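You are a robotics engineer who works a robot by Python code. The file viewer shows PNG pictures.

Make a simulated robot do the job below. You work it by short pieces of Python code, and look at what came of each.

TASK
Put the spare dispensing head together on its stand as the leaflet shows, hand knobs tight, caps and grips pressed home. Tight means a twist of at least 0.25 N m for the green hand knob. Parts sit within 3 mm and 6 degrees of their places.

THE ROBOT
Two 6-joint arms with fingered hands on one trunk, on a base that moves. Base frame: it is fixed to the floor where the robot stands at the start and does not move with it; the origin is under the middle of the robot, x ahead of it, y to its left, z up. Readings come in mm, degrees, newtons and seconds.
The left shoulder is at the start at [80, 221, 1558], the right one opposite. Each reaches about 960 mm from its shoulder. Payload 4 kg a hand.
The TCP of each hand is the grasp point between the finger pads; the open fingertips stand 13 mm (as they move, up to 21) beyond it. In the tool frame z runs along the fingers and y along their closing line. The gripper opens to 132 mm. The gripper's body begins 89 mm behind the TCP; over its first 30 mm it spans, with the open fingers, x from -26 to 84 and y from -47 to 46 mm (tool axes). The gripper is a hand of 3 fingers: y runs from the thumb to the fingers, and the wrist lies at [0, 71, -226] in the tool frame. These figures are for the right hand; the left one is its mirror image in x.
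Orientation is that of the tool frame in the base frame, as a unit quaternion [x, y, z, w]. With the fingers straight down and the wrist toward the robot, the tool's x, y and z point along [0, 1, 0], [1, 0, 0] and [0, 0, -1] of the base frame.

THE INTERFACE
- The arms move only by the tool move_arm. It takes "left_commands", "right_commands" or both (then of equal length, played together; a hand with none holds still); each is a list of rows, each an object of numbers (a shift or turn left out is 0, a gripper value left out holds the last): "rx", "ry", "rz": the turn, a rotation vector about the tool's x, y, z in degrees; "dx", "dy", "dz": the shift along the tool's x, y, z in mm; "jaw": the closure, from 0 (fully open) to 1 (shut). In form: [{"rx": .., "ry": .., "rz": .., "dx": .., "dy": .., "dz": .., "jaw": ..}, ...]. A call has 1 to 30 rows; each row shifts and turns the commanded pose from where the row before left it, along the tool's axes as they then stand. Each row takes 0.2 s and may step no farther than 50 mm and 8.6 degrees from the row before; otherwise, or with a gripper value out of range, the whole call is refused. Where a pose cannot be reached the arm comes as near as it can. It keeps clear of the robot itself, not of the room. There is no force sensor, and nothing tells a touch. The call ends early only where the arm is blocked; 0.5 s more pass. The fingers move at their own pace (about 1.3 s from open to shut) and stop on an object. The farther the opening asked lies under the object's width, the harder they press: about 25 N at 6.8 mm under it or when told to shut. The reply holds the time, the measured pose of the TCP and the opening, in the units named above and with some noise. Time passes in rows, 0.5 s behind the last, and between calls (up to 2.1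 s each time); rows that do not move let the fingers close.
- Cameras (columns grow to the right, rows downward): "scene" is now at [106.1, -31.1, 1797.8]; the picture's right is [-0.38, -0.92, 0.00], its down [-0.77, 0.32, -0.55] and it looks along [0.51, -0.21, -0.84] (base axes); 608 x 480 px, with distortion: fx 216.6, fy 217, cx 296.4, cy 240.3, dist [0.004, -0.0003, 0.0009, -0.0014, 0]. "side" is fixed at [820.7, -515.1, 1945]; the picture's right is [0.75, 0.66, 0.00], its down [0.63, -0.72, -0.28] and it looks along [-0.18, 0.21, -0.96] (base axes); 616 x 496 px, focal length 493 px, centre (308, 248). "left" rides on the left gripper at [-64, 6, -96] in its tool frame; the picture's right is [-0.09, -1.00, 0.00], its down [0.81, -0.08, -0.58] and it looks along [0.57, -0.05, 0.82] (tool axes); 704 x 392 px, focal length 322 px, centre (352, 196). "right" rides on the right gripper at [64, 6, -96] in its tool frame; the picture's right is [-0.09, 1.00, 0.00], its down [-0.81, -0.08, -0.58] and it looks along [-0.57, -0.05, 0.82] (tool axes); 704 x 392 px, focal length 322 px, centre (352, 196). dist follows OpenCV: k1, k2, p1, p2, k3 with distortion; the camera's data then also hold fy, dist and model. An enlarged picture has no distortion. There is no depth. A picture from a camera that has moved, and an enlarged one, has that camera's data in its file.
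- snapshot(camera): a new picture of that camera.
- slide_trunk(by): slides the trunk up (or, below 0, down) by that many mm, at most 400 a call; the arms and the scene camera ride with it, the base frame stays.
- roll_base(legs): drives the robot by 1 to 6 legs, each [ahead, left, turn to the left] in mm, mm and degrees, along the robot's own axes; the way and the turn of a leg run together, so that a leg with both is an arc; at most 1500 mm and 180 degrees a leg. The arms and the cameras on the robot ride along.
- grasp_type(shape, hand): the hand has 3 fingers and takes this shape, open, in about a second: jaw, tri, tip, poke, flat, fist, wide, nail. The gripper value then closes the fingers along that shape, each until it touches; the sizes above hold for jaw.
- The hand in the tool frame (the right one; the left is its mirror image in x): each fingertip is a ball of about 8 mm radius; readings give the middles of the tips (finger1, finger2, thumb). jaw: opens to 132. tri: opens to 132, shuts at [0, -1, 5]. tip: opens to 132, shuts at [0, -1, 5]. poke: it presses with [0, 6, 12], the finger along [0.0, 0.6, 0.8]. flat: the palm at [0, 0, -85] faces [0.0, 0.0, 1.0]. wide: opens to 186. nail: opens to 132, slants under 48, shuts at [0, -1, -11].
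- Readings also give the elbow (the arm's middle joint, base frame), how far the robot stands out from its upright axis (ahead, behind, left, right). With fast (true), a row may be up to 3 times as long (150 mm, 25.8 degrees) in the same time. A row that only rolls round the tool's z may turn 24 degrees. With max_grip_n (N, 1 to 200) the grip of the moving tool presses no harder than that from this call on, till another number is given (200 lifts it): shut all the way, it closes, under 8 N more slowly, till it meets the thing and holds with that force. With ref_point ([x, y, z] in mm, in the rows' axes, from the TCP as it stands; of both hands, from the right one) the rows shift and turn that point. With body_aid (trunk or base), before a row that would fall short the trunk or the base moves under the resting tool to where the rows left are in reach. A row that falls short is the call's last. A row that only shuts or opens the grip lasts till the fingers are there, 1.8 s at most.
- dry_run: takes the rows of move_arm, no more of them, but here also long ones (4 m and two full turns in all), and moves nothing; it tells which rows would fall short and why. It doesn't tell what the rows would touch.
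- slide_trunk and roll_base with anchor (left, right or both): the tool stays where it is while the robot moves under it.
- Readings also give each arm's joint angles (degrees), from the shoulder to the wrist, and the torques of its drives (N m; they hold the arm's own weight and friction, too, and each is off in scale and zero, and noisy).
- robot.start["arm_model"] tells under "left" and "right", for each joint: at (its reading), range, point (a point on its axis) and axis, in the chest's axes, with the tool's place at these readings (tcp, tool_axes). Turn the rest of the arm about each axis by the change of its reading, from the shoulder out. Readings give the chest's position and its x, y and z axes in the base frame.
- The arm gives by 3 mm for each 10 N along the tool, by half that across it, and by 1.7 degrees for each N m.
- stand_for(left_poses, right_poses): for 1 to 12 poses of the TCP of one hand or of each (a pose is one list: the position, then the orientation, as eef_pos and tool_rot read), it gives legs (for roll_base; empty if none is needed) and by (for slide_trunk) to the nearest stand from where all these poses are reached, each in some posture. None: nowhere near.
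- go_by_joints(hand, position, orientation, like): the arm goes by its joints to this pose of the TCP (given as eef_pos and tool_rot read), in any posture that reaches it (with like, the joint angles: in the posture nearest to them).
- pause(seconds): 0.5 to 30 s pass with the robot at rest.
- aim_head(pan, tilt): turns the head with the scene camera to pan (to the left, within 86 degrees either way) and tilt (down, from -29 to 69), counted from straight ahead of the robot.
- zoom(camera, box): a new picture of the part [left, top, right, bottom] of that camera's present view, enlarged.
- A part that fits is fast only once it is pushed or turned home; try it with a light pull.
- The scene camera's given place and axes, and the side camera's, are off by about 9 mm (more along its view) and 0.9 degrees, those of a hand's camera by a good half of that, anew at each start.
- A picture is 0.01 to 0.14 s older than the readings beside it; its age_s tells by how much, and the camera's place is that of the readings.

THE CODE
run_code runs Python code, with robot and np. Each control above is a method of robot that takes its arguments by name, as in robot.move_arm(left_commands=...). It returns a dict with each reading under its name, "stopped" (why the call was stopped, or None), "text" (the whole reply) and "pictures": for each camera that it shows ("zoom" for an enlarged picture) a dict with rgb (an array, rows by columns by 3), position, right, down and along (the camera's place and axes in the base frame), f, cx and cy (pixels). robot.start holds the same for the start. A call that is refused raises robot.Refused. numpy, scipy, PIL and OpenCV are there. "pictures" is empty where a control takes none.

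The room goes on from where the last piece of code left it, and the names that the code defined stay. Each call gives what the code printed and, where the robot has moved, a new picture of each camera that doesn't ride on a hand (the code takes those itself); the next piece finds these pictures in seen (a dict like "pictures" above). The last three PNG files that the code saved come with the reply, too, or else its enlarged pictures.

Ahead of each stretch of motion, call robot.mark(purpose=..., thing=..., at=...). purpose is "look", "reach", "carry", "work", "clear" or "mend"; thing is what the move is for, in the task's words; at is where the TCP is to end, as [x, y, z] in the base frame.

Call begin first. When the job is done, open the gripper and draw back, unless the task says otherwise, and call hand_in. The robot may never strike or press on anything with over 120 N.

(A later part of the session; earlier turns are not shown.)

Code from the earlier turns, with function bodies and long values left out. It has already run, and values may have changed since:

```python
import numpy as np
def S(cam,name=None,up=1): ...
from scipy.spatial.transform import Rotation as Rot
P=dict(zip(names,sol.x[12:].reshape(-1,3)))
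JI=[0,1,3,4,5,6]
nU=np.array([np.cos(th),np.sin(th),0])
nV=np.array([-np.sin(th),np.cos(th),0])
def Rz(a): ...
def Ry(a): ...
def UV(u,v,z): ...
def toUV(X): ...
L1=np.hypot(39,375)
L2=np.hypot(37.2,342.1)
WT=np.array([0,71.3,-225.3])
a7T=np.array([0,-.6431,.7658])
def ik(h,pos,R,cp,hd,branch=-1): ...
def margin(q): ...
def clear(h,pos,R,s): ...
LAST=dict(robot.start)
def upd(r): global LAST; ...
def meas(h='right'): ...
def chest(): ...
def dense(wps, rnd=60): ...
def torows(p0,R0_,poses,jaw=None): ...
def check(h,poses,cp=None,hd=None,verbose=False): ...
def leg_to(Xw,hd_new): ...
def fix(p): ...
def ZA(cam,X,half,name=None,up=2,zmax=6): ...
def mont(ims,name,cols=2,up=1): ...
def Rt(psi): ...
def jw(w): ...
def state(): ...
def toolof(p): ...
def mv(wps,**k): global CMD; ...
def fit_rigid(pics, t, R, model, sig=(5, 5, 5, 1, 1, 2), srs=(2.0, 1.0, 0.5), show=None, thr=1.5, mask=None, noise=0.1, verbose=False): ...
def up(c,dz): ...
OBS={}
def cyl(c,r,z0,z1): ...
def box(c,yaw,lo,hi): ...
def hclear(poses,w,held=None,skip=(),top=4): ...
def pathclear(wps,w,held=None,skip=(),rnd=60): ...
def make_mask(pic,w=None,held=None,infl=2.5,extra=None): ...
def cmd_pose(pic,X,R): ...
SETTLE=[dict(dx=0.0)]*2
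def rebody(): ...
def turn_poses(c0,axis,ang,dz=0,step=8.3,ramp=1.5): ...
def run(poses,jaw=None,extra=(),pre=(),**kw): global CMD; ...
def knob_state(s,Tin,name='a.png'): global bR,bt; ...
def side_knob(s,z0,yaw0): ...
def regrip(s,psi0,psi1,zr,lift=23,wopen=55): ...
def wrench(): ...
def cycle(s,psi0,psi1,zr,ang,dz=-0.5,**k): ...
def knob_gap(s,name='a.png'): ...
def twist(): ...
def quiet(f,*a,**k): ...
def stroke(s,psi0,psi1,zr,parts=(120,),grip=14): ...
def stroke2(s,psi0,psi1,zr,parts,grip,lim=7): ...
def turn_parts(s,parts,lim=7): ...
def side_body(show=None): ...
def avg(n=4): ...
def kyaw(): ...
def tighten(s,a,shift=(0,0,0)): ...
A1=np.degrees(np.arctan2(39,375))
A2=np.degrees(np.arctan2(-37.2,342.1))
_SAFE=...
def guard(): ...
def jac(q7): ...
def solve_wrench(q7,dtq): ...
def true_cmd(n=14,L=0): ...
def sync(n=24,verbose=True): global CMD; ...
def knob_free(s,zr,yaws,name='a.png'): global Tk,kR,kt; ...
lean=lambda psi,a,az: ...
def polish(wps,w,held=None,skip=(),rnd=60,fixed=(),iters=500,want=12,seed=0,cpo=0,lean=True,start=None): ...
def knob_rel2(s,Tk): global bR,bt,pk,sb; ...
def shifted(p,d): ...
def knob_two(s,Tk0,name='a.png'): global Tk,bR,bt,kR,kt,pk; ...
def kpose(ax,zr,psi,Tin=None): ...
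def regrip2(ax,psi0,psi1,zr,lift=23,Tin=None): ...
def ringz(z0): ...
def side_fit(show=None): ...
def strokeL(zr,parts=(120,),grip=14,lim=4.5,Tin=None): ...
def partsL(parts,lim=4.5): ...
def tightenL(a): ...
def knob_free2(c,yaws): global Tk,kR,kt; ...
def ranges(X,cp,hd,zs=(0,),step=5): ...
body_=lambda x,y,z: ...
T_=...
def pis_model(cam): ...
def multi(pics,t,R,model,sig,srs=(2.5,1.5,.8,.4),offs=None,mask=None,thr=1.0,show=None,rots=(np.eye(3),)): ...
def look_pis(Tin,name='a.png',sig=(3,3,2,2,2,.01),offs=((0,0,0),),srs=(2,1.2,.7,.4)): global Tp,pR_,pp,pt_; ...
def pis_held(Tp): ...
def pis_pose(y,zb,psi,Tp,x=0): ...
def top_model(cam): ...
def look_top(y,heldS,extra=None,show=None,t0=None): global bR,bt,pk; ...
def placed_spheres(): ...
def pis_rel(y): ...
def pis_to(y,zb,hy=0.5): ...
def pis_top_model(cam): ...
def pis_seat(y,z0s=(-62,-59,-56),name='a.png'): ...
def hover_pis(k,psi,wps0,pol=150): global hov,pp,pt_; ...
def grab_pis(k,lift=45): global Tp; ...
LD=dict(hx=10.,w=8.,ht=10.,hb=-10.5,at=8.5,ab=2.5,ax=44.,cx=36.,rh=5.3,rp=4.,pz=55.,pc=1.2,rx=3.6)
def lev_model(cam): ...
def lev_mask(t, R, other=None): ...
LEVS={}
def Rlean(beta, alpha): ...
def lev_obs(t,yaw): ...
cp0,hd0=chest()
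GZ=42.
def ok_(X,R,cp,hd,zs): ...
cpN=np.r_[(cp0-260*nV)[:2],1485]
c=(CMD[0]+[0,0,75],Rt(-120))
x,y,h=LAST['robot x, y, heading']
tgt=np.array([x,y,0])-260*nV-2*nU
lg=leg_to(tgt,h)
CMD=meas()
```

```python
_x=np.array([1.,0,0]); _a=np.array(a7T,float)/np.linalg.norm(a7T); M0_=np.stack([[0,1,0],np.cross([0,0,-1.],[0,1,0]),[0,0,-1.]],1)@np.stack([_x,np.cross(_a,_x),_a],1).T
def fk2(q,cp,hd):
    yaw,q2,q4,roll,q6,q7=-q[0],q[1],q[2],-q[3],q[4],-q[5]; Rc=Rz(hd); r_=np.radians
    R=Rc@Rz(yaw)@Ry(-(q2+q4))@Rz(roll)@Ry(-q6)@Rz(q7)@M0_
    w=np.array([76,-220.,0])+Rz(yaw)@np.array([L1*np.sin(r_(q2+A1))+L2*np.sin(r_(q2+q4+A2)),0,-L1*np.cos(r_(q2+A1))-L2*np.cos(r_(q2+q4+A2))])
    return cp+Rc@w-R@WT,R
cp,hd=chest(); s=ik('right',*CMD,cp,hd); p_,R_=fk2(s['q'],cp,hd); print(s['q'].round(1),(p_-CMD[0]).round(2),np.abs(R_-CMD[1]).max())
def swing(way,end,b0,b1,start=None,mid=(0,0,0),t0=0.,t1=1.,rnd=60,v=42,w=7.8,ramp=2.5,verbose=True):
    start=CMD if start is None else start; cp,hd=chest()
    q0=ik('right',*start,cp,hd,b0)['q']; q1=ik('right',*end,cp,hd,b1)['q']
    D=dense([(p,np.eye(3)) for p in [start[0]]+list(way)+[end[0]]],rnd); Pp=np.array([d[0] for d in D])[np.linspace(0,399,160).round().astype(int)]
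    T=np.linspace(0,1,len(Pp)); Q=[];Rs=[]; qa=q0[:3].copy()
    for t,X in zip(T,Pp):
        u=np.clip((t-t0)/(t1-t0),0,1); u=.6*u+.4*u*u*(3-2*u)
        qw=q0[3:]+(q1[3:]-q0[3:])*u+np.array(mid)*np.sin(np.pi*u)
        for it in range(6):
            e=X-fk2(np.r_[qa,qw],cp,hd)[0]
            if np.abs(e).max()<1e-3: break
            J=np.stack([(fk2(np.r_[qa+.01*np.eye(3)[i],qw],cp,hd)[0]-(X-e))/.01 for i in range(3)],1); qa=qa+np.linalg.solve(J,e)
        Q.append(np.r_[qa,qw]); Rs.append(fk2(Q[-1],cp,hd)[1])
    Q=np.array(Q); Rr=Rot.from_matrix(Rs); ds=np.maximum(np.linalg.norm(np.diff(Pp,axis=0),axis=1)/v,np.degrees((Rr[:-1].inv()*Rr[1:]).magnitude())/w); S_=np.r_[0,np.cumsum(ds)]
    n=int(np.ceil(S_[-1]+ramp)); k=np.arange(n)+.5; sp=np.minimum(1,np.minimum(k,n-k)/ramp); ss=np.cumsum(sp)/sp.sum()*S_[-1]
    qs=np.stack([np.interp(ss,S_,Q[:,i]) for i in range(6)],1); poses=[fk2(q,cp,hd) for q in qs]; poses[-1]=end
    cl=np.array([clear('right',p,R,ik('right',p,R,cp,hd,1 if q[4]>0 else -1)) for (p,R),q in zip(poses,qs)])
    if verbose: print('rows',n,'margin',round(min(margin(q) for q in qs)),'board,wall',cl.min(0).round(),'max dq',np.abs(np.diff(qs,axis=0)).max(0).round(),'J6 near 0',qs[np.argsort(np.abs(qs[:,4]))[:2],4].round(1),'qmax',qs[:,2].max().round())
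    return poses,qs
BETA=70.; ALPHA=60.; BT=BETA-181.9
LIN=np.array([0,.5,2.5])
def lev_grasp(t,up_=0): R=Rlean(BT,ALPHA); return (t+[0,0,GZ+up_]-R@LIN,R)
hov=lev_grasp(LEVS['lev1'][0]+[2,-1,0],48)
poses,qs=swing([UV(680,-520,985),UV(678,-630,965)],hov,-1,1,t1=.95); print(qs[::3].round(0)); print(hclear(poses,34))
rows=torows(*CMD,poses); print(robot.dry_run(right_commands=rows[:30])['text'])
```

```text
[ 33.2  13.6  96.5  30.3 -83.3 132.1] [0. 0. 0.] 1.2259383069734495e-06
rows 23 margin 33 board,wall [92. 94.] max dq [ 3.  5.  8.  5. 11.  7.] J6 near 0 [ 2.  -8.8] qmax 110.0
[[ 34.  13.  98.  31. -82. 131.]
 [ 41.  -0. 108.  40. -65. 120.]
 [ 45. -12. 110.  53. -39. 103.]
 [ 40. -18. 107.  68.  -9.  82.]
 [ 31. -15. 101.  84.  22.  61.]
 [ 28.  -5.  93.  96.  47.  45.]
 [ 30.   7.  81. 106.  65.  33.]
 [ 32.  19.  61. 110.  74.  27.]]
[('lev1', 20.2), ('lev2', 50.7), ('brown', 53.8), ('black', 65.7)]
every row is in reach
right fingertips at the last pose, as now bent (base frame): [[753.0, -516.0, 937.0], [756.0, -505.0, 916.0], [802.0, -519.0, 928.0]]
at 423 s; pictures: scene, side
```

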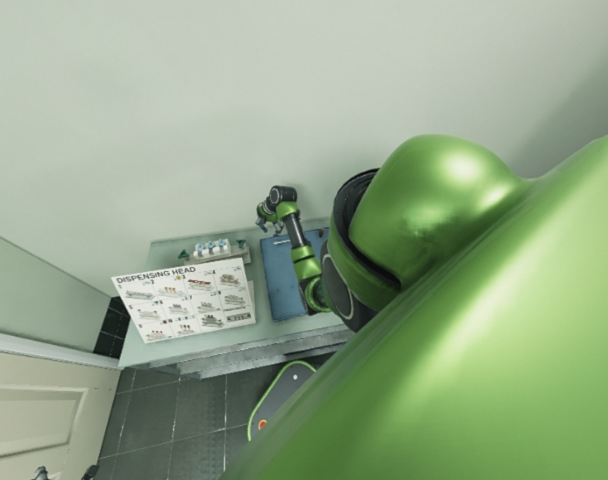

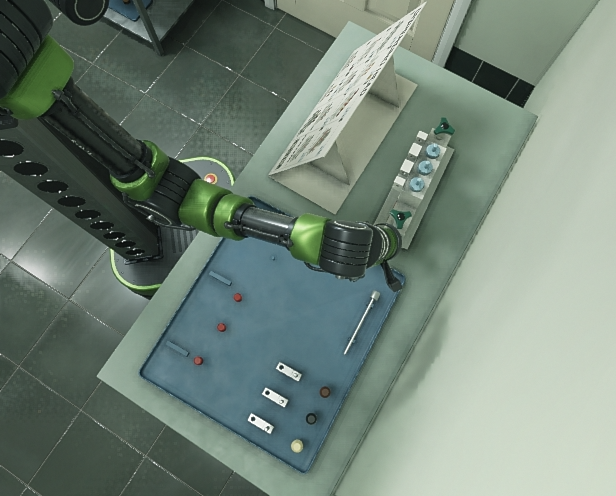

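```python
run(poses,jaw=jw(34),extra=SETTLE); sync(40)
def look_lev(t0,R0_,sig=(3,3,2,.1,.1,1),offs=None,name='a.png',srs=(2.5,1.5,.8,.4),extra=None,thr=1.0):
    global lp,lt,lR,Tl
    lp=[ZA('right',t0+R0_@[14,0,5],24),ZA('right',t0+R0_@[0,0,38],20)]; sh=[]; mk=make_mask(lp[0],infl=1.5,extra=extra)
    lt,lR,m=multi(lp,t0,R0_,lev_model,sig,srs=srs[:2],offs=offs,mask=lev_mask(t0,R0_,mk),thr=thr)
    lt,lR,m=fit_rigid(lp,lt,lR,lev_model,sig=sig,srs=srs[1:],mask=lev_mask(lt,lR,mk),show=sh,thr=thr)
    t,R=toolof(lp[0]); Tl=(R.T@(lt-t),R.T@lR)
    print('lever',lt.round(2),Rot.from_matrix(lR).as_euler('ZXY',degrees=True).round(2),m,'grip point in tool',(Tl[0]+Tl[1][:,2]*GZ).round(2))
    if name: mont(sh+[S('right'),ZA('side',t0,40)['rgb'][50:442]],name,2,1)
    return sh
sh=look_lev(LEVS['lev1'][0],Rz(192.4),offs=[(x,y,0) for x in(-3,0,3) for y in(-3,0,3)])
```

```text
rows 25 {'D': 664, 'm': 19, 'b': 92, 'w': 94, 'dq': 187, 'q6': -82}
t 425.8 tcp [ 762.1 -396.2  983.2] uv [ 681.9 -522.3  983.2] psi -144.8 zaxis [ 0.8013 -0.1254 -0.585 ] w 35.8 tips [[12.3, 24.6, 4.5], [-11.8, 25.6, 4.6], [1.1, -26.1, 4.0]] 
 q [38.3, -18.0, 0.0, 106.6, 57.4, -1.9, 91.9] tq [-0.31, 4.97, -0.11, 10.7, -0.2, 0.57, -0.05] chest z 1486.1
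 off [-16.1 114.7  54.5] [ 29.99 -33.57  60.76]
sync n 40 rms 1.01 drift [-16.7  114.16  53.87] [ 29.96 -33.5   60.98] meas-cmd [ 0.58  0.5   0.64  0.1   0.03 -0.19]
lever [ 779.56 -513.57  837.76] [-1.6777e+02  1.0000e-02 -2.9000e-01] (331, 0.059, 0.95) grip point in tool [ 46.52 121.77  88.05]
at 426 s; pictures: scene, side, a.png
```

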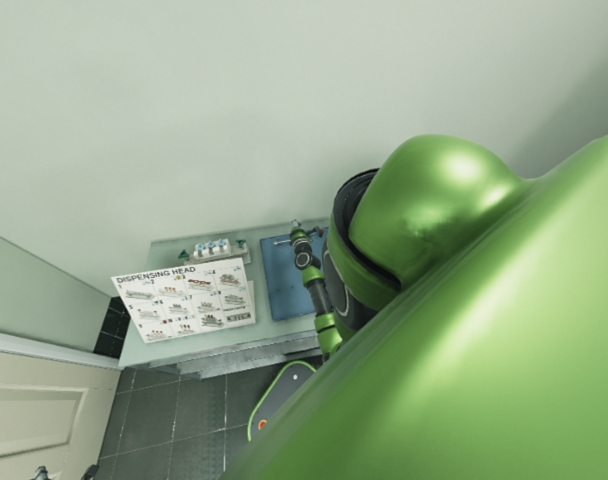

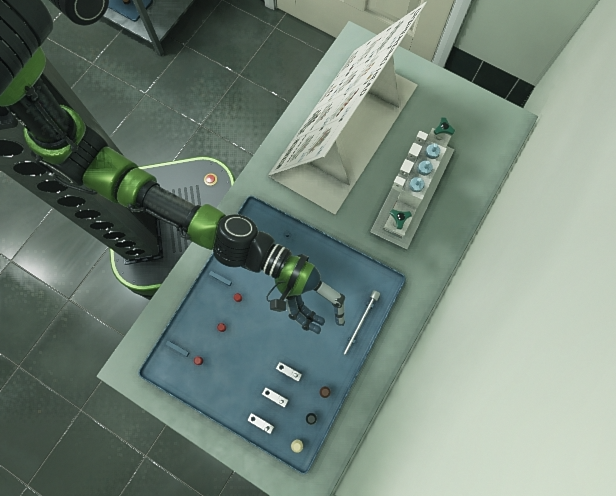

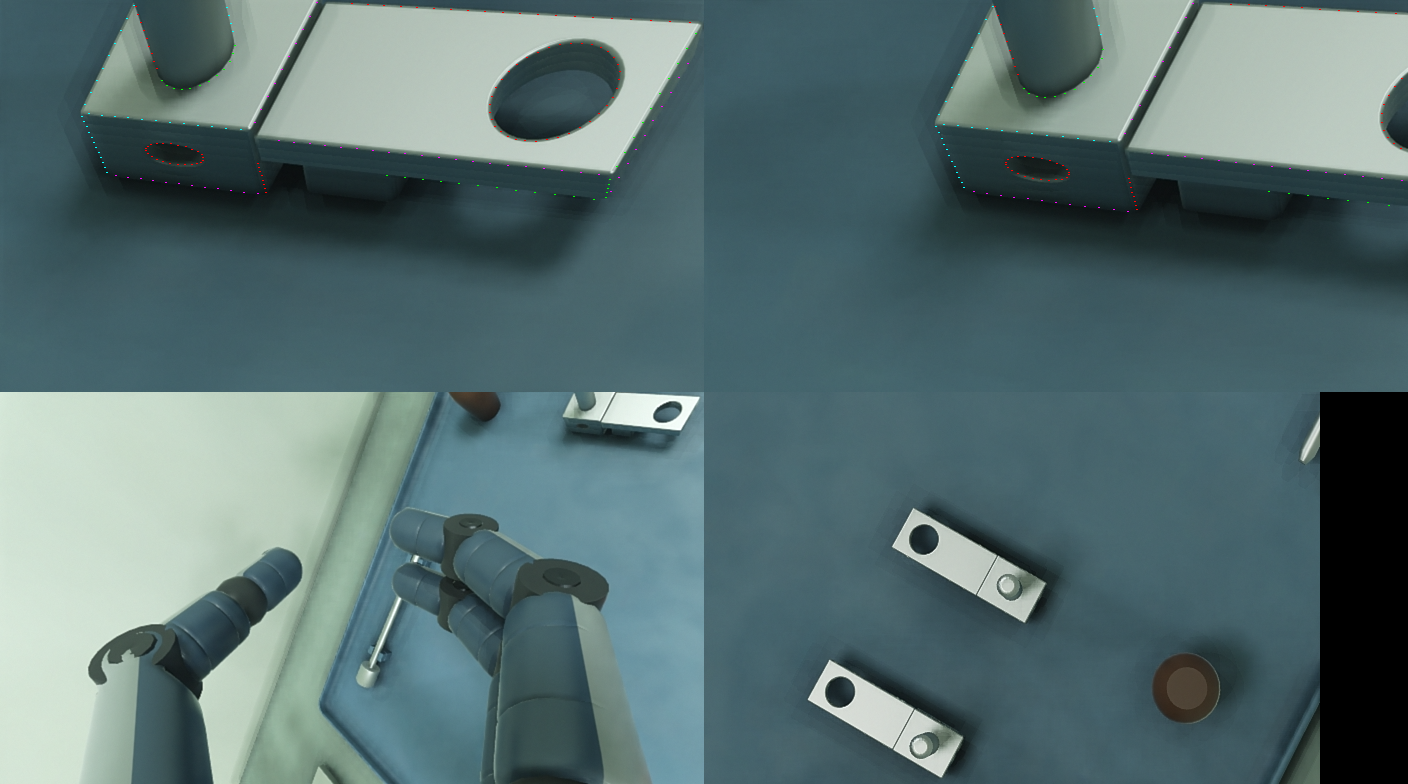

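```python
print({k:v for k,v in LAST.items() if 'left' not in k})
def upd(r):
    global LAST,TXT
    LAST.update({k:v for k,v in r.items() if k not in('pictures','text')}); TXT=r.get('text','')
    if r.get('stopped'): print('STOPPED:',r['stopped']); print(r['text'][:900])
    elif 'short' in TXT: print('STOPPED short:',[l for l in TXT.split('\n') if 'short' in l])
    return r
_SAFE['upd']=upd
cp,hd=chest(); q0=np.array(LAST['right_joint angles'])[JI]; q1=ik('right',*hov,cp,hd,1)['q']; print(q0,q1.round(1),ik('right',*CMD,cp,hd,-1)['q'].round(1))
ps=[fk2(q0+(q1-q0)*t,cp,hd) for t in np.linspace(0,1,12)]
for p,R in ps: print(toUV(p).round(0),end=' ')
print(hclear(ps,34))
```

```text
.2, 983.2], 'right_tool_rot': [0.771, -0.445, 0.425, -0.164], 'right_width': 35.8, 'right_shape': 'tri', 'right_fingertips': [[12.3, 24.6, 4.5], [-11.8, 25.6, 4.6], [1.1, -26.1, 4.0]], 'right_joint angles': [38.3, -18.0, 0.0, 106.6, 57.4, -1.9, 91.9], 'right_joint torques': [-0.31, 4.97, -0.11, 10.7, -0.2, 0.57, -0.05], 'right_elbow': [207.3, -487.7, 1118.2], 'robot x, y, heading': [59.0, -393.4, 51.4], 'stands out': [499.0, 290.0, 458.0, 571.0], 'chest position': [65.2, -395.7, 1486.1], 'chest axes': [[0.6192, 0.7853, -0.001], [-0.7853, 0.6192, 0.0001], [0.0007, 0.0008, 1.0]], 'head pan, tilt': [-52.1, 54.9], 'pictures': {'scene': {'position': array([ 106.1,  -31.1, 1797.8]), 'right': array([-3.818e-01, -9.242e-01,  1.000e-04]), 'down': array([-0.7738,  0.3196, -0.5468]), 'along': array([ 0.5054, -0.2089, -0.8372]), 'f': 216.6, 'cx': 296.4, 'cy': 240.3, 'fy': 217.0, 'dist': array([ 0.004 , -0.0003,  0.0009, -0.0014,  0.    ]), 'model': 'radial', 'age_s': 0.023, 'rgb': array([[[192, 202, 186],
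        [192, 202, 187],
        [192, 202, 187],
        ...,
        [ 29,  39,  35],
        [ 30,  40,  36],
        [ 30,  39,  35]],

       [[192, 203, 187],
        [192, 202, 187],
        [192, 202, 187],
        ...,
        [ 32,  41,  38],
        [ 30,  40,  37],
        [ 29,  38,  35]],

       [[190, 201, 185],
        [192, 202, 187],
        [193, 203, 188],
        ...,
        [ 31,  40,  36],
        [ 30,  39,  36],
        [ 28,  38,  35]],

       ...,

       [[ 99, 116,  96],
        [ 97, 113,  95],
        [ 93, 108,  92],
        ...,
        [138, 185, 104],
        [136, 183, 102],
        [136, 183, 103]],

       [[ 93, 107,  91],
        [ 89, 103,  89],
        [ 85,  99,  85],
        ...,
        [134, 182, 100],
        [133, 181, 100],
        [133, 181, 101]],

       [[ 88, 100,  87],
        [ 85,  97,  84],
        [ 80,  93,  80],
        ...,
        [131, 179,  98],
        [130, 178,  97],
        [129, 177,  97]]], shape=(480, 608, 3), dtype=uint8)}, 'right': {'position': array([ 272.5, -539.4, 1037.9]), 'right': array([ 0.9956, -0.0937, -0.0014]), 'down': array([-0.0759, -0.8153,  0.574 ]), 'along': array([-0.0549, -0.5713, -0.8189]), 'f': 322.5, 'cx': 352.0, 'cy': 196.0, 'age_s': 0.048, 'rgb': array([[[106, 126, 115],
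        [107, 127, 116],
        [109, 129, 117],
        ...,
        [ 54,  86,  95],
        [ 60,  94, 103],
        [ 64,  99, 109]],

       [[107, 127, 116],
        [109, 128, 117],
        [108, 128, 116],
        ...,
        [ 54,  87,  96],
        [ 61,  95, 105],
        [ 65, 100, 110]],

       [[107, 126, 115],
        [108, 127, 115],
        [107, 126, 115],
        ...,
        [ 53,  86,  95],
        [ 57,  92, 102],
        [ 62,  98, 108]],

       ...,

       [[ 31,  44,  37],
        [ 31,  43,  36],
        [ 33,  45,  37],
        ...,
        [135, 157, 137],
        [137, 158, 139],
        [136, 157, 139]],

       [[ 32,  44,  38],
        [ 32,  44,  36],
        [ 32,  44,  36],
        ...,
        [136, 158, 138],
        [137, 158, 139],
        [136, 157, 138]],

       [[ 32,  43,  37],
        [ 33,  46,  38],
        [ 31,  45,  36],
        ...,
        [135, 157, 137],
        [136, 157, 138],
        [136, 156, 137]]], shape=(392, 704, 3), dtype=uint8)}, 'left': {'position': array([ 605. ,  154.9, 1039.6]), 'right': array([-9.956e-01, -9.400e-02, -8.000e-04]), 'down': array([-0.0774,  0.8149,  0.5744]), 'along': array([-0.0533,  0.572 , -0.8186]), 'f': 322.5, 'cx': 352.0, 'cy': 196.0, 'age_s': 0.035, 'rgb': array([[[105, 126, 111],
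        [105, 125, 110],
        [104, 126, 110],
        ...,
        [113, 127, 107],
        [112, 126, 106],
        [110, 124, 105]],

       [[106, 127, 111],
        [105, 125, 110],
        [104, 125, 110],
        ...,
        [112, 126, 107],
        [112, 126, 107],
        [111, 125, 107]],

       [[104, 124, 108],
        [103, 124, 109],
        [103, 124, 108],
        ...,
        [112, 125, 105],
        [112, 125, 106],
        [111, 125, 106]],

       ...,

       [[116, 132, 120],
        [113, 130, 117],
        [111, 128, 116],
        ...,
        [175, 181, 164],
        [179, 185, 168],
        [179, 185, 168]],

       [[116, 133, 120],
        [113, 130, 118],
        [111, 128, 116],
        ...,
        [170, 176, 159],
        [179, 185, 167],
        [180, 186, 168]],

       [[117, 133, 121],
        [112, 128, 116],
        [111, 127, 116],
        ...,
        [170, 176, 158],
        [176, 182, 165],
        [182, 187, 169]]], shape=(392, 704, 3), dtype=uint8)}, 'side': {'position': array([ 820.7, -515.1, 1945. ]), 'right': array([0.7518, 0.6594, 0.    ]), 'down': array([ 0.6337, -0.7225, -0.2766]), 'along': array([-0.1824,  0.2079, -0.961 ]), 'f': 493.1, 'cx': 308.0, 'cy': 248.0, 'age_s': 0.056, 'rgb': array([[[ 79,  96,  84],
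        [ 79,  95,  84],
        [ 82,  97,  86],
        ...,
        [135, 151, 131],
        [132, 147, 128],
        [121, 135, 116]],

       [[ 80,  95,  82],
        [ 79,  93,  81],
        [ 80,  95,  84],
        ...,
        [130, 147, 126],
        [128, 145, 124],
        [121, 137, 117]],

       [[ 79,  93,  82],
        [ 80,  93,  82],
        [ 82,  95,  85],
        ...,
        [130, 147, 126],
        [128, 145, 124],
        [121, 138, 117]],

       ...,

       [[ 67,  80,  70],
        [ 66,  78,  69],
        [ 66,  79,  70],
        ...,
        [205, 216, 200],
        [206, 218, 202],
        [205, 217, 201]],

       [[ 65,  78,  68],
        [ 66,  78,  68],
        [ 65,  78,  68],
        ...,
        [207, 218, 202],
        [206, 218, 202],
        [207, 218, 202]],

       [[ 65,  77,  67],
        [ 66,  78,  67],
        [ 65,  78,  67],
        ...,
        [206, 217, 202],
        [207, 218, 202],
        [206, 217, 200]]], shape=(496, 616, 3), dtype=uint8)}}, 'arm_model': {'left': {'at': [0.01, 38.92, 0.0, 36.88, 0.01, -115.62, 0.0], 'range': [[-107.0, 107.0], [-66.0, 124.0], [0.0, 0.0], [2.0, 147.0], [-164.0, 164.0], [-115.0, 115.0], [-172.0, 172.0]], 'point': [[75.8, 222.3, 103.7], [76.0, 222.2, 0.1], [146.9, 222.1, -87.2], [341.8, 222.0, -267.1], [438.8, 222.0, -330.5], [664.4, 222.0, -386.9], [619.7, 221.9, -440.8]], 'axis': [[-0.0025, 0.0009, 1.0], [0.0002, -1.0, 0.0009], [0.0, 0.0, 0.0], [0.0002, -1.0, 0.0009], [-0.9701, 0.0, 0.2428], [0.0002, -1.0, 0.001], [0.6384, 0.0009, 0.7697]], 'slides': [False, False, False, False, False, False, False], 'tcp': [595.0, 221.7, -613.0], 'tool_axes': [[-0.0003, 1.0, -0.001], [1.0, 0.0003, 0.0058], [0.0058, -0.001, -1.0]]}, 'right': {'at': [56.32, 12.15, 0.0, 78.99, -35.09, -111.78, -63.63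], 'range': [[-107.0, 107.0], [-66.0, 124.0], [0.0, 0.0], [2.0, 147.0], [-164.0, 164.0], [-115.0, 115.0], [-172.0, 172.0]], 'point': [[75.8, -219.4, 104.1], [76.0, -219.4, 0.5], [89.5, -239.2, -109.4], [141.3, -316.3, -357.8], [202.5, -408.0, -393.4], [331.4, -601.5, -388.3], [286.6, -601.6, -442.1]], 'axis': [[0.0025, -0.0009, -1.0], [-0.8322, -0.5545, -0.0016], [0.0, 0.0, 0.0], [-0.8322, -0.5545, -0.0016], [0.5543, -0.832, 0.022], [-0.6887, -0.4437, 0.5735], [-0.6397, -0.0006, -0.7687]], 'slides': [False, False, False, False, False, False, False], 'tcp': [261.6, -601.7, -614.2], 'tool_axes': [[0.0, 1.0, -0.0008], [1.0, 0.0, 0.0041], [0.0041, -0.0008, -1.0]]}}, "right joints allow a turn about the tool's z of": [0.0, -360.0], 'right hand out of reach, approached as far as the arm can': "row 11 (row 11: the arm can't take that pose from this posture; short by 4.0 mm and 2.0 degrees)"}
[ 38.3 -18.  106.6  57.4  -1.9  91.9] [ 31.9  20.1  58.2 110.3  74.2  26.8] [ 37.8 -17.6 105.8  60.3  -1.3  88.9]
[ 679. -525.  985.] [ 700. -544.  986.] [ 717. -563.  984.] [ 729. -583.  979.] [ 736. -602.  973.] [ 739. -619.  964.] [ 737. -633.  955.] [ 731. -643.  946.] [ 721. -648.  937.] [ 708. -650.  931.] [ 694. -646.  928.] [ 678. -638.  929.] [('lev1', 10.0), ('brown', 43.2), ('lev2', 46.6), ('black', 57.6)]
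at 426 s; pictures: none, as the robot has not moved
```

```python
def by_joints(c,branch):
    global CMD
    cp,hd=chest(); q=ik('right',*c,cp,hd,branch)['q']; like=[float(x) for x in (q[0],q[1],0,q[2],q[3],q[4],q[5])]
    upd(robot.go_by_joints(hand='right',position=[float(x) for x in c[0]],orientation=[float(x) for x in Rot.from_matrix(c[1]).as_quat()],like=like)); print(TXT.split('\n')[0][:300])
    CMD=c; state(); sync(40)
hov=lev_grasp(LEVS['lev1'][0]+[2.5,-1,0],68); q1=ik('right',*hov,cp,hd,1)['q']; print(hclear([fk2(q0+(q1-q0)*t,cp,hd) for t in np.linspace(0,1,20)],36))
by_joints(hov,1)
sh=look_lev(LEVS['lev1'][0]+[3,-1,0],Rz(192.4),offs=[(x,y,0) for x in(-3,0,3) for y in(-3,0,3)])
```

```text
[('lev1', 29.7), ('lev2', 55.7), ('brown', 60.9), ('black', 73.7)]
time: 428.2
t 428.2 tcp [ 778.5 -511.5  949.1] uv [ 678.1 -638.7  949.1] psi 158.13 zaxis [-0.1781 -0.8457 -0.503 ] w 35.9 tips [[12.3, 24.6, 4.5], [-11.8, 25.6, 4.6], [1.1, -26.1, 4.0]] 
 q [32.3, 18.4, 0.0, 64.6, 111.6, 75.5, 22.2] tq [-0.32, 18.92, -0.18, 9.89, -0.7, 0.23, -0.15] chest z 1485.2
sync n 40 rms 0.97 drift [ 0.09 -0.17  0.16] [0.02 0.05 0.18] meas-cmd [-0.31 -0.46  0.25  0.18 -0.1  -0.15]
lever [ 777.69 -513.85  836.44] [-167.86   -0.77    0.27] (412, 0.104, 0.86) grip point in tool [-59.43   1.94  37.49]
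at 428 s; pictures: scene, side, a.png
```

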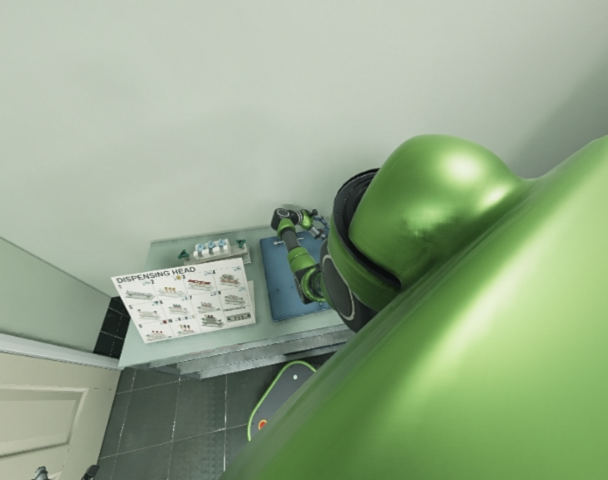

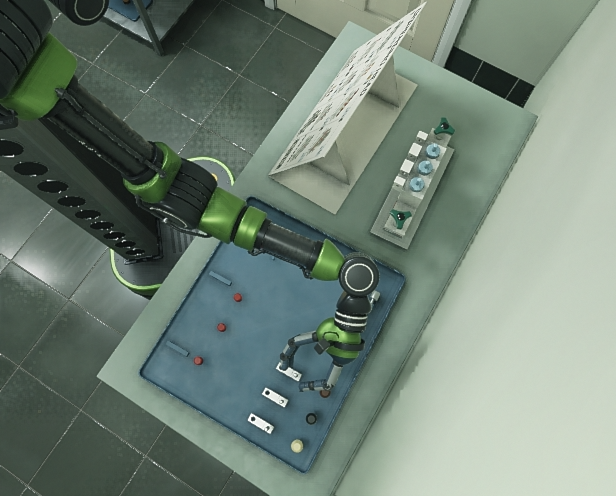

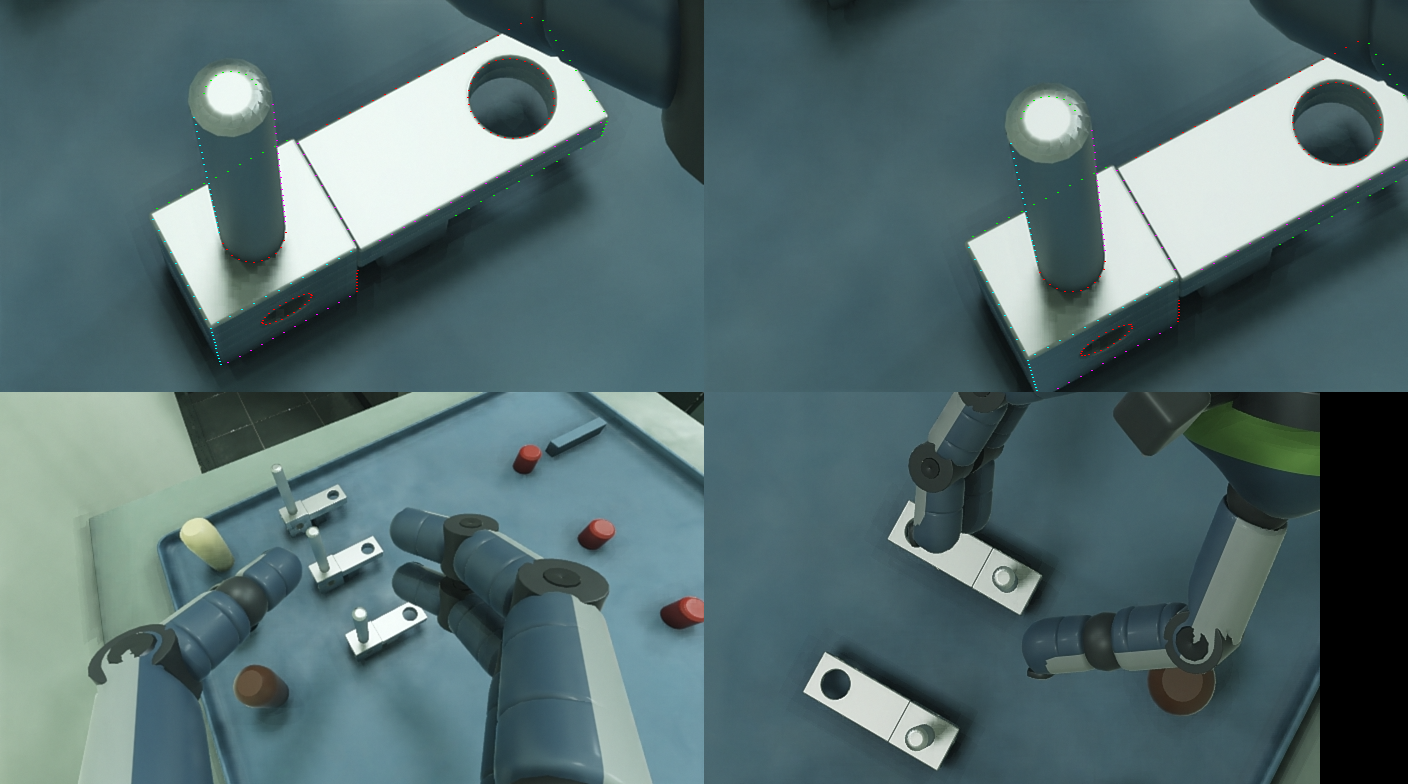

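```python
VC={k:ZA('right',P[k]+np.array([3,-1,-z]),h) for k,z,h in (('cap1',6,14),('cap2',6,14),('cap3',6,14),('brown',20,28),('cream',20,28))}
mont([VC[k] for k in ('cap2','cap3','brown','cream')],'b.png',2,.9)
g=cmd_pose(lp[0],*( (lambda R:(lt+lR@[0,0,GZ]-R@LIN,R))(lR@Rz(-192.4)@Rlean(BT,ALPHA)) ))
print((g[0]-CMD[0]).round(1),np.degrees(Rot.from_matrix(g[1]@CMD[1].T).as_rotvec()).round(2),hclear([g],30))
mv([g],v=24,jaw=jw(26),extra=SETTLE); quiet(sync)
sh=look_lev(lt,lR,sig=(2,2,2,.5,.5,1),offs=[(0,0,0),(1.5,0,0),(-1.5,0,0)])
```

```text
[ -1.6  -0.3 -68.9] [ 0.79 -0.03 -0.36] [('lev1', 8.4), ('brown', 10.2), ('tray', 31.4), ('lev2', 39.7)]
rows 7 {'D': 694, 'm': 16, 'b': 137, 'w': 94, 'dq': 7, 'q6': -75}
t 429.7 tcp [ 777.  -509.7  880. ] uv [ 676.9 -636.6  880. ] psi 157.68 zaxis [-0.1853 -0.8411 -0.5082] w 25.9 tips [[11.0, 21.1, 4.6], [-11.1, 21.7, 4.9], [0.1, -22.3, 3.9]] 
 q [32.3, 23.9, 0.0, 44.3, 107.8, 70.9, 37.0] tq [0.32, 19.83, -0.16, 8.82, -0.64, 0.28, -0.14] chest z 1485.2
 off [-0.2  1.6  0.1] [-0.24  0.02 -0.23]
lever [ 778.28 -515.05  837.83] [-168.27   -0.56    0.17] (281, 0.069, 0.88) grip point in tool [ 0.26 -0.16  3.21]
at 430 s; pictures: scene, side, b.png, a.png
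```

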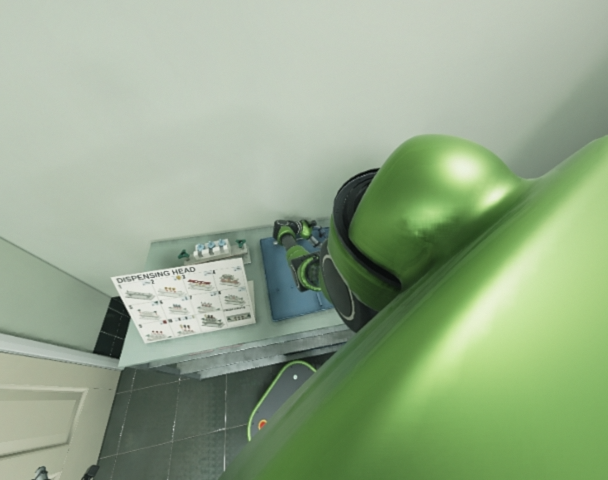

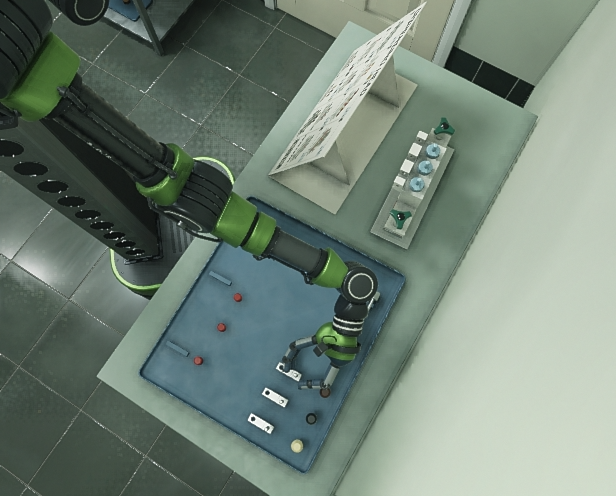

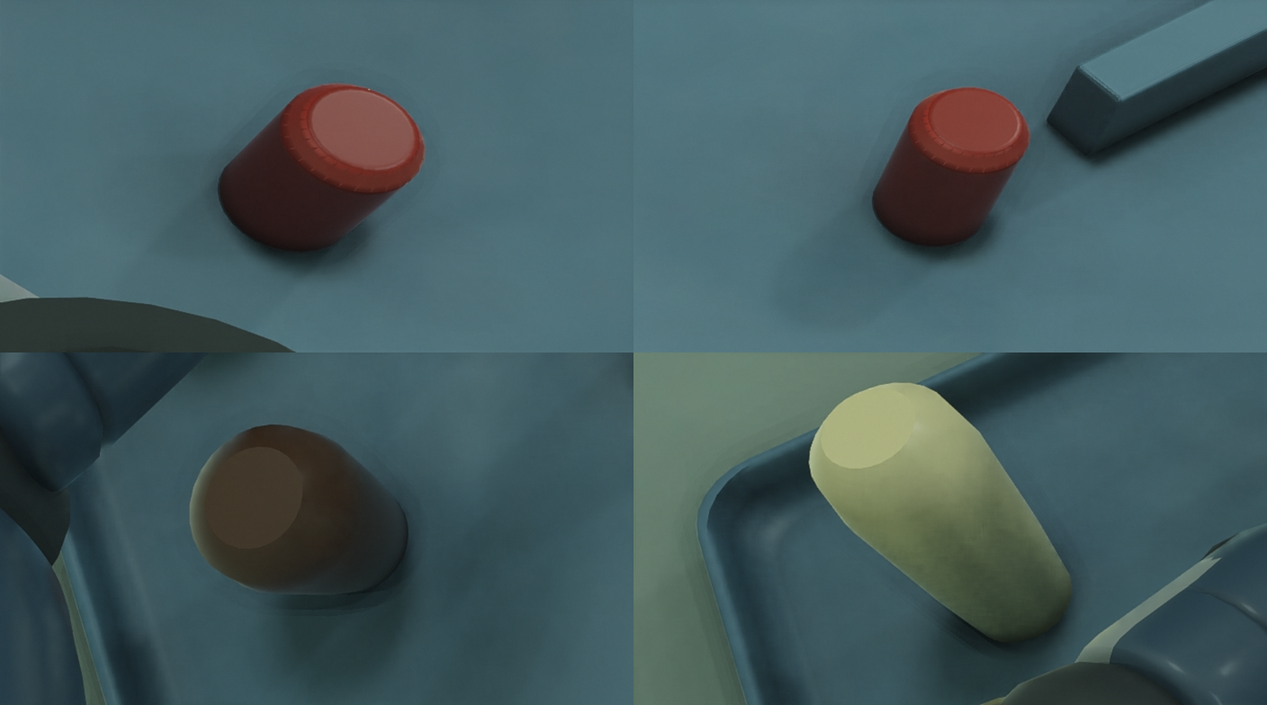

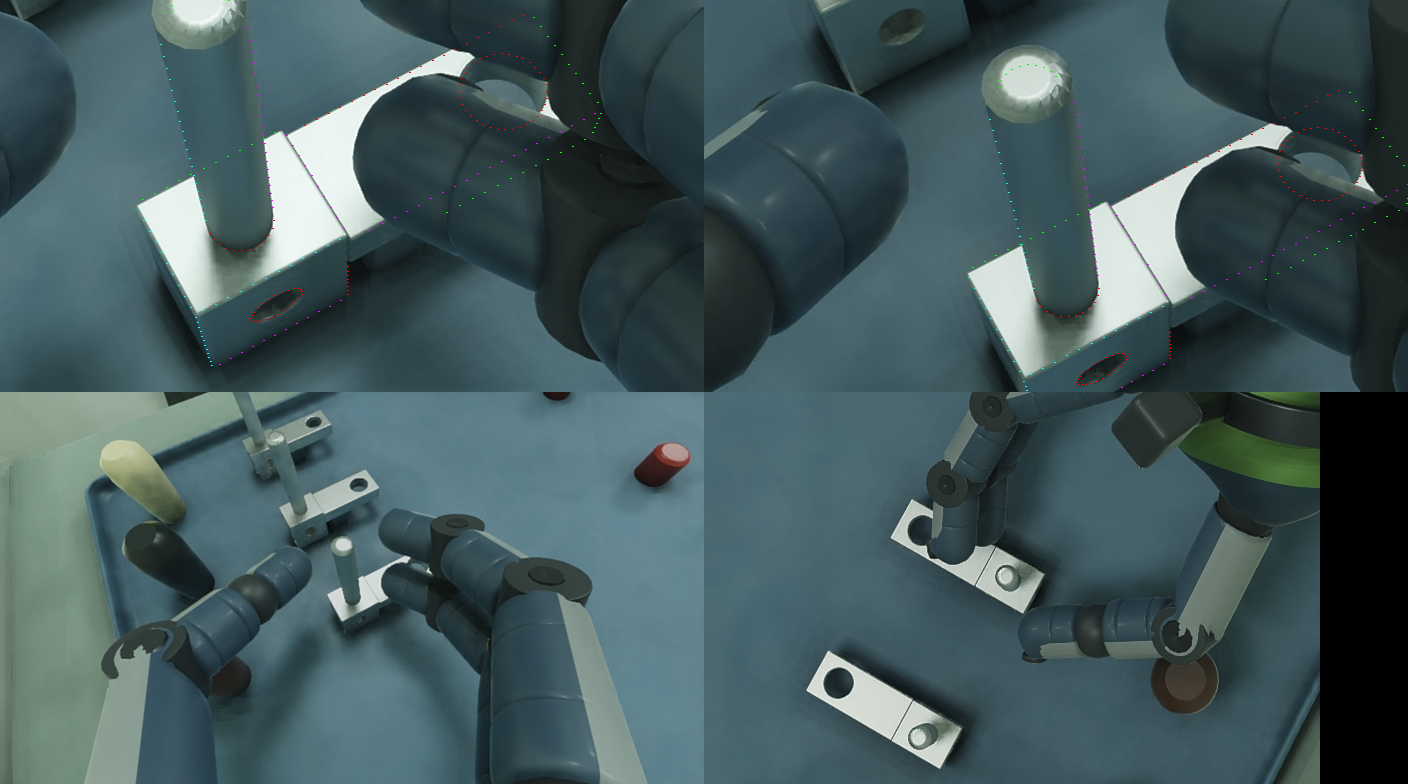

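```python
for gz in (42,39,36,33):
    for y in (44,0):
        R=Rlean(BETA,ALPHA); c=(body_(-36,y,11.1+gz)-R@LIN,R)
        print(gz,y,hclear([c],6,top=3),hclear([c],24,top=3))
```

```text
42 44 [('body', 11.2), ('pM', 13.5), ('pL', 16.7)] [('pM', 9.2), ('pL', 11.4), ('body', 11.5)]
42 0 [('body', 11.2), ('pR', 13.5), ('pM', 16.7)] [('pR', 9.2), ('pM', 11.4), ('body', 11.5)]
39 44 [('body', 8.2), ('pM', 11.6), ('pL', 16.0)] [('pM', 7.0), ('body', 8.6), ('pL', 10.8)]
39 0 [('body', 8.2), ('pR', 11.6), ('pM', 16.0)] [('pR', 7.0), ('body', 8.6), ('pM', 10.8)]
36 44 [('body', 5.2), ('pM', 9.7), ('pL', 15.5)] [('pM', 4.6), ('body', 5.7), ('pL', 10.6)]
36 0 [('body', 5.2), ('pR', 9.7), ('pM', 15.5)] [('pR', 4.6), ('body', 5.7), ('pM', 10.6)]
33 44 [('body', 2.2), ('pM', 7.7), ('pL', 15.3)] [('pM', 2.4), ('body', 2.8), ('pL', 10.6)]
33 0 [('body', 2.2), ('pR', 7.7), ('pM', 15.3)] [('pR', 2.4), ('body', 2.8), ('pM', 10.6)]
at 430 s; pictures: none, as the robot has not moved
```

```python
GZ=38.
g=cmd_pose(lp[0],lt+lR@[0,0,GZ]-toolof(lp[0])[1]@LIN,toolof(lp[0])[1]); print((g[0]-CMD[0]).round(2))
mv([g],n=1,extra=[dict(dx=0.0),dict(jaw=1.0)],max_grip_n=12); quiet(sync)
sh=look_lev(lt,lR,sig=(2,2,2,2,2,4),offs=[(0,0,0)],name='b.png')
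robot.mark(purpose='carry',thing='first lever',at=[float(x) for x in body_(-36,44,11+GZ)]); del OBS['lev1']
T0=(Tl[0].copy(),Tl[1].copy()); mv([up(CMD,30)],n=3,extra=SETTLE)
p=S('right');p['cam']='right';t,R=toolof(p)
sh=look_lev(t+R@T0[0],R@T0[1],sig=(2,2,2,3,3,5),offs=[(0,0,0),(1.5,0,0),(-1.5,0,0),(0,1.5,0),(0,-1.5,0)])
```

```text
[ 0.49 -0.8  -4.14]
rows 3 {'D': 697, 'm': 31, 'b': 139, 'w': 94, 'dq': 0, 'q6': -70}
t 432.0 tcp [ 778.4 -511.5  875.9] uv [ 678.  -638.7  875.9] psi 157.72 zaxis [-0.1857 -0.8401 -0.5097] w 5.2 tips [[12.4, 7.3, 3.4], [-11.6, 9.2, 4.6], [0.4, -10.3, 2.5]] 
 q [32.5, 24.6, 0.0, 42.4, 107.5, 70.2, 38.2] tq [0.57, 20.36, -0.05, 8.68, -0.71, 0.4, -0.18] chest z 1485.2
 off [0.7 0.6 0.5] [-0.11  0.15 -0.02]
lever [ 780.67 -514.53  840.53] [-167.2     0.81    1.97] (107, 0.076, 0.78) grip point in tool [2.19 0.32 0.6 ]
rows 5 {'D': 693, 'm': 23, 'b': 140, 'w': 94, 'dq': 7, 'q6': -73}
t 433.3 tcp [ 778.3 -512.5  905.8] uv [ 677.7 -639.6  905.8] psi 157.72 zaxis [-0.1857 -0.8401 -0.5097] w 3.1 tips [[12.4, 4.5, 3.2], [-11.6, 9.2, 4.6], [0.2, -8.3, 1.9]] 
 q [32.5, 20.9, 0.0, 53.7, 109.9, 72.6, 30.5] tq [0.16, 20.96, -0.12, 8.96, -0.92, 0.36, -0.17] chest z 1485.2
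 off [ 0.6 -0.4  0.1] [-0.09  0.21  0.07]
lever [ 780.15 -509.28  884.16] [-167.45    0.44    2.34] (79, 0.125, 0.66) grip point in tool [ 12.03   1.29 -11.42]
at 433 s; pictures: scene, side, b.png, a.png
```

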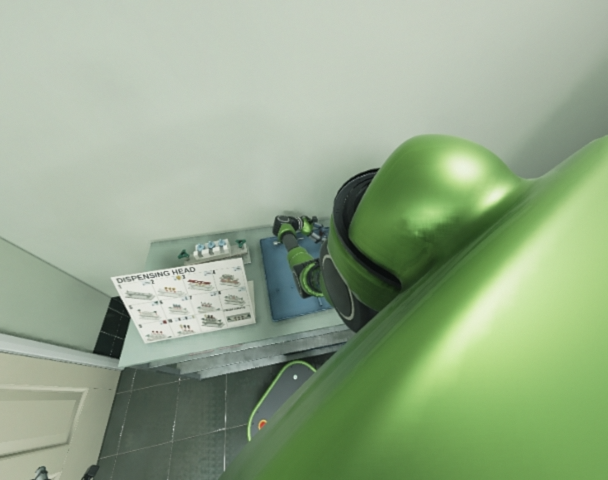

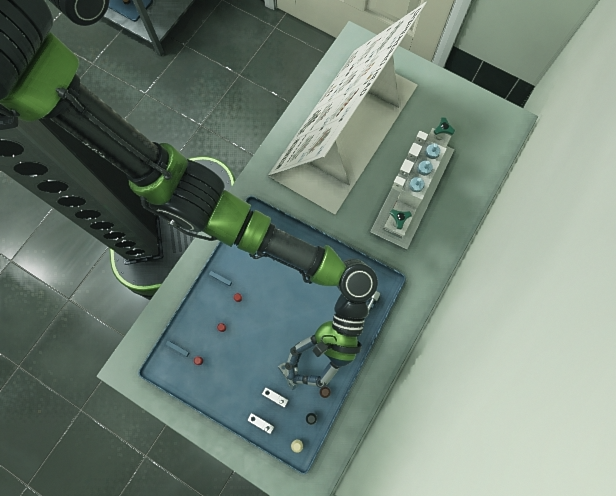

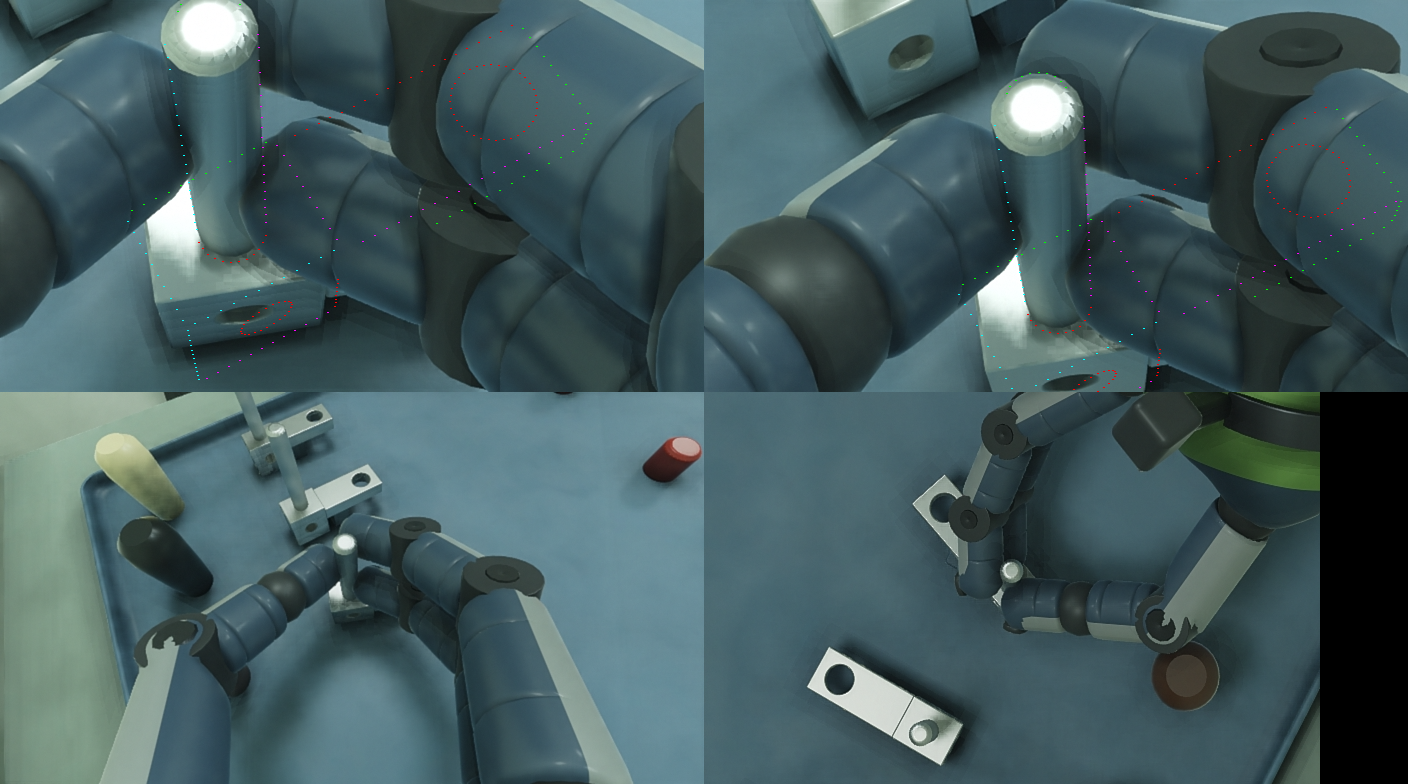

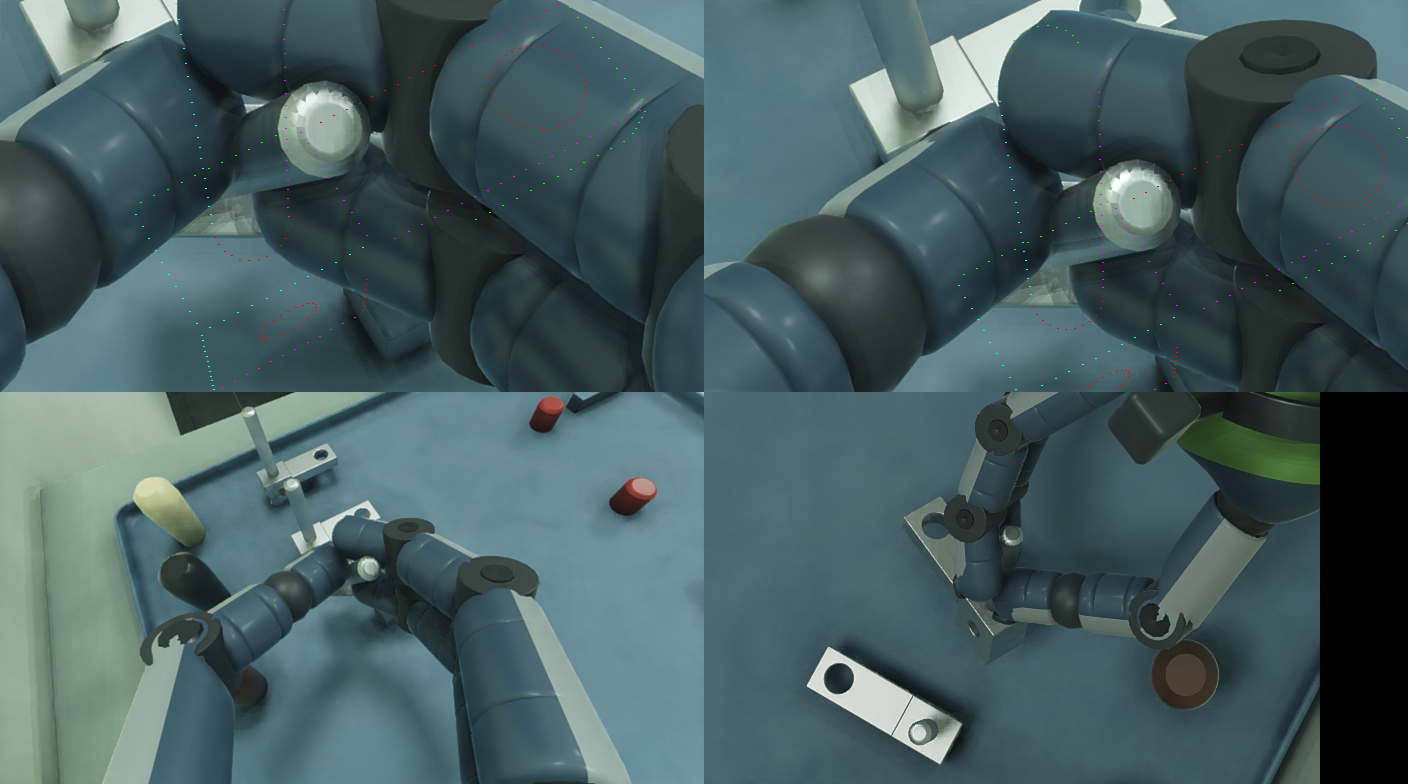

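```python
c0=np.array([775.,-516,880]); a=ZA('side',c0,30); b=ZA('right',c0,30); e=ZA('scene',c0,40)
mont([a,b,e],'a.png',2,1.2); print(LAST['right_fingertips']); t,R=toolof(b); print(t,R.round(3),fix(b)['position'],fix(a)['position'])
```

```text
[[12.4, 4.5, 3.2], [-11.6, 9.2, 4.6], [0.2, -8.3, 1.9]]
[ 778.98787856 -513.26905081  905.96910658] [[-0.106 -0.977 -0.186]
 [-0.495  0.214 -0.842]
 [ 0.862  0.003 -0.506]] [ 784.65322145 -457.83189459 1014.39349698] [ 812.76559427 -514.49187952 1935.3507746 ]
at 433 s; pictures: a.png
```

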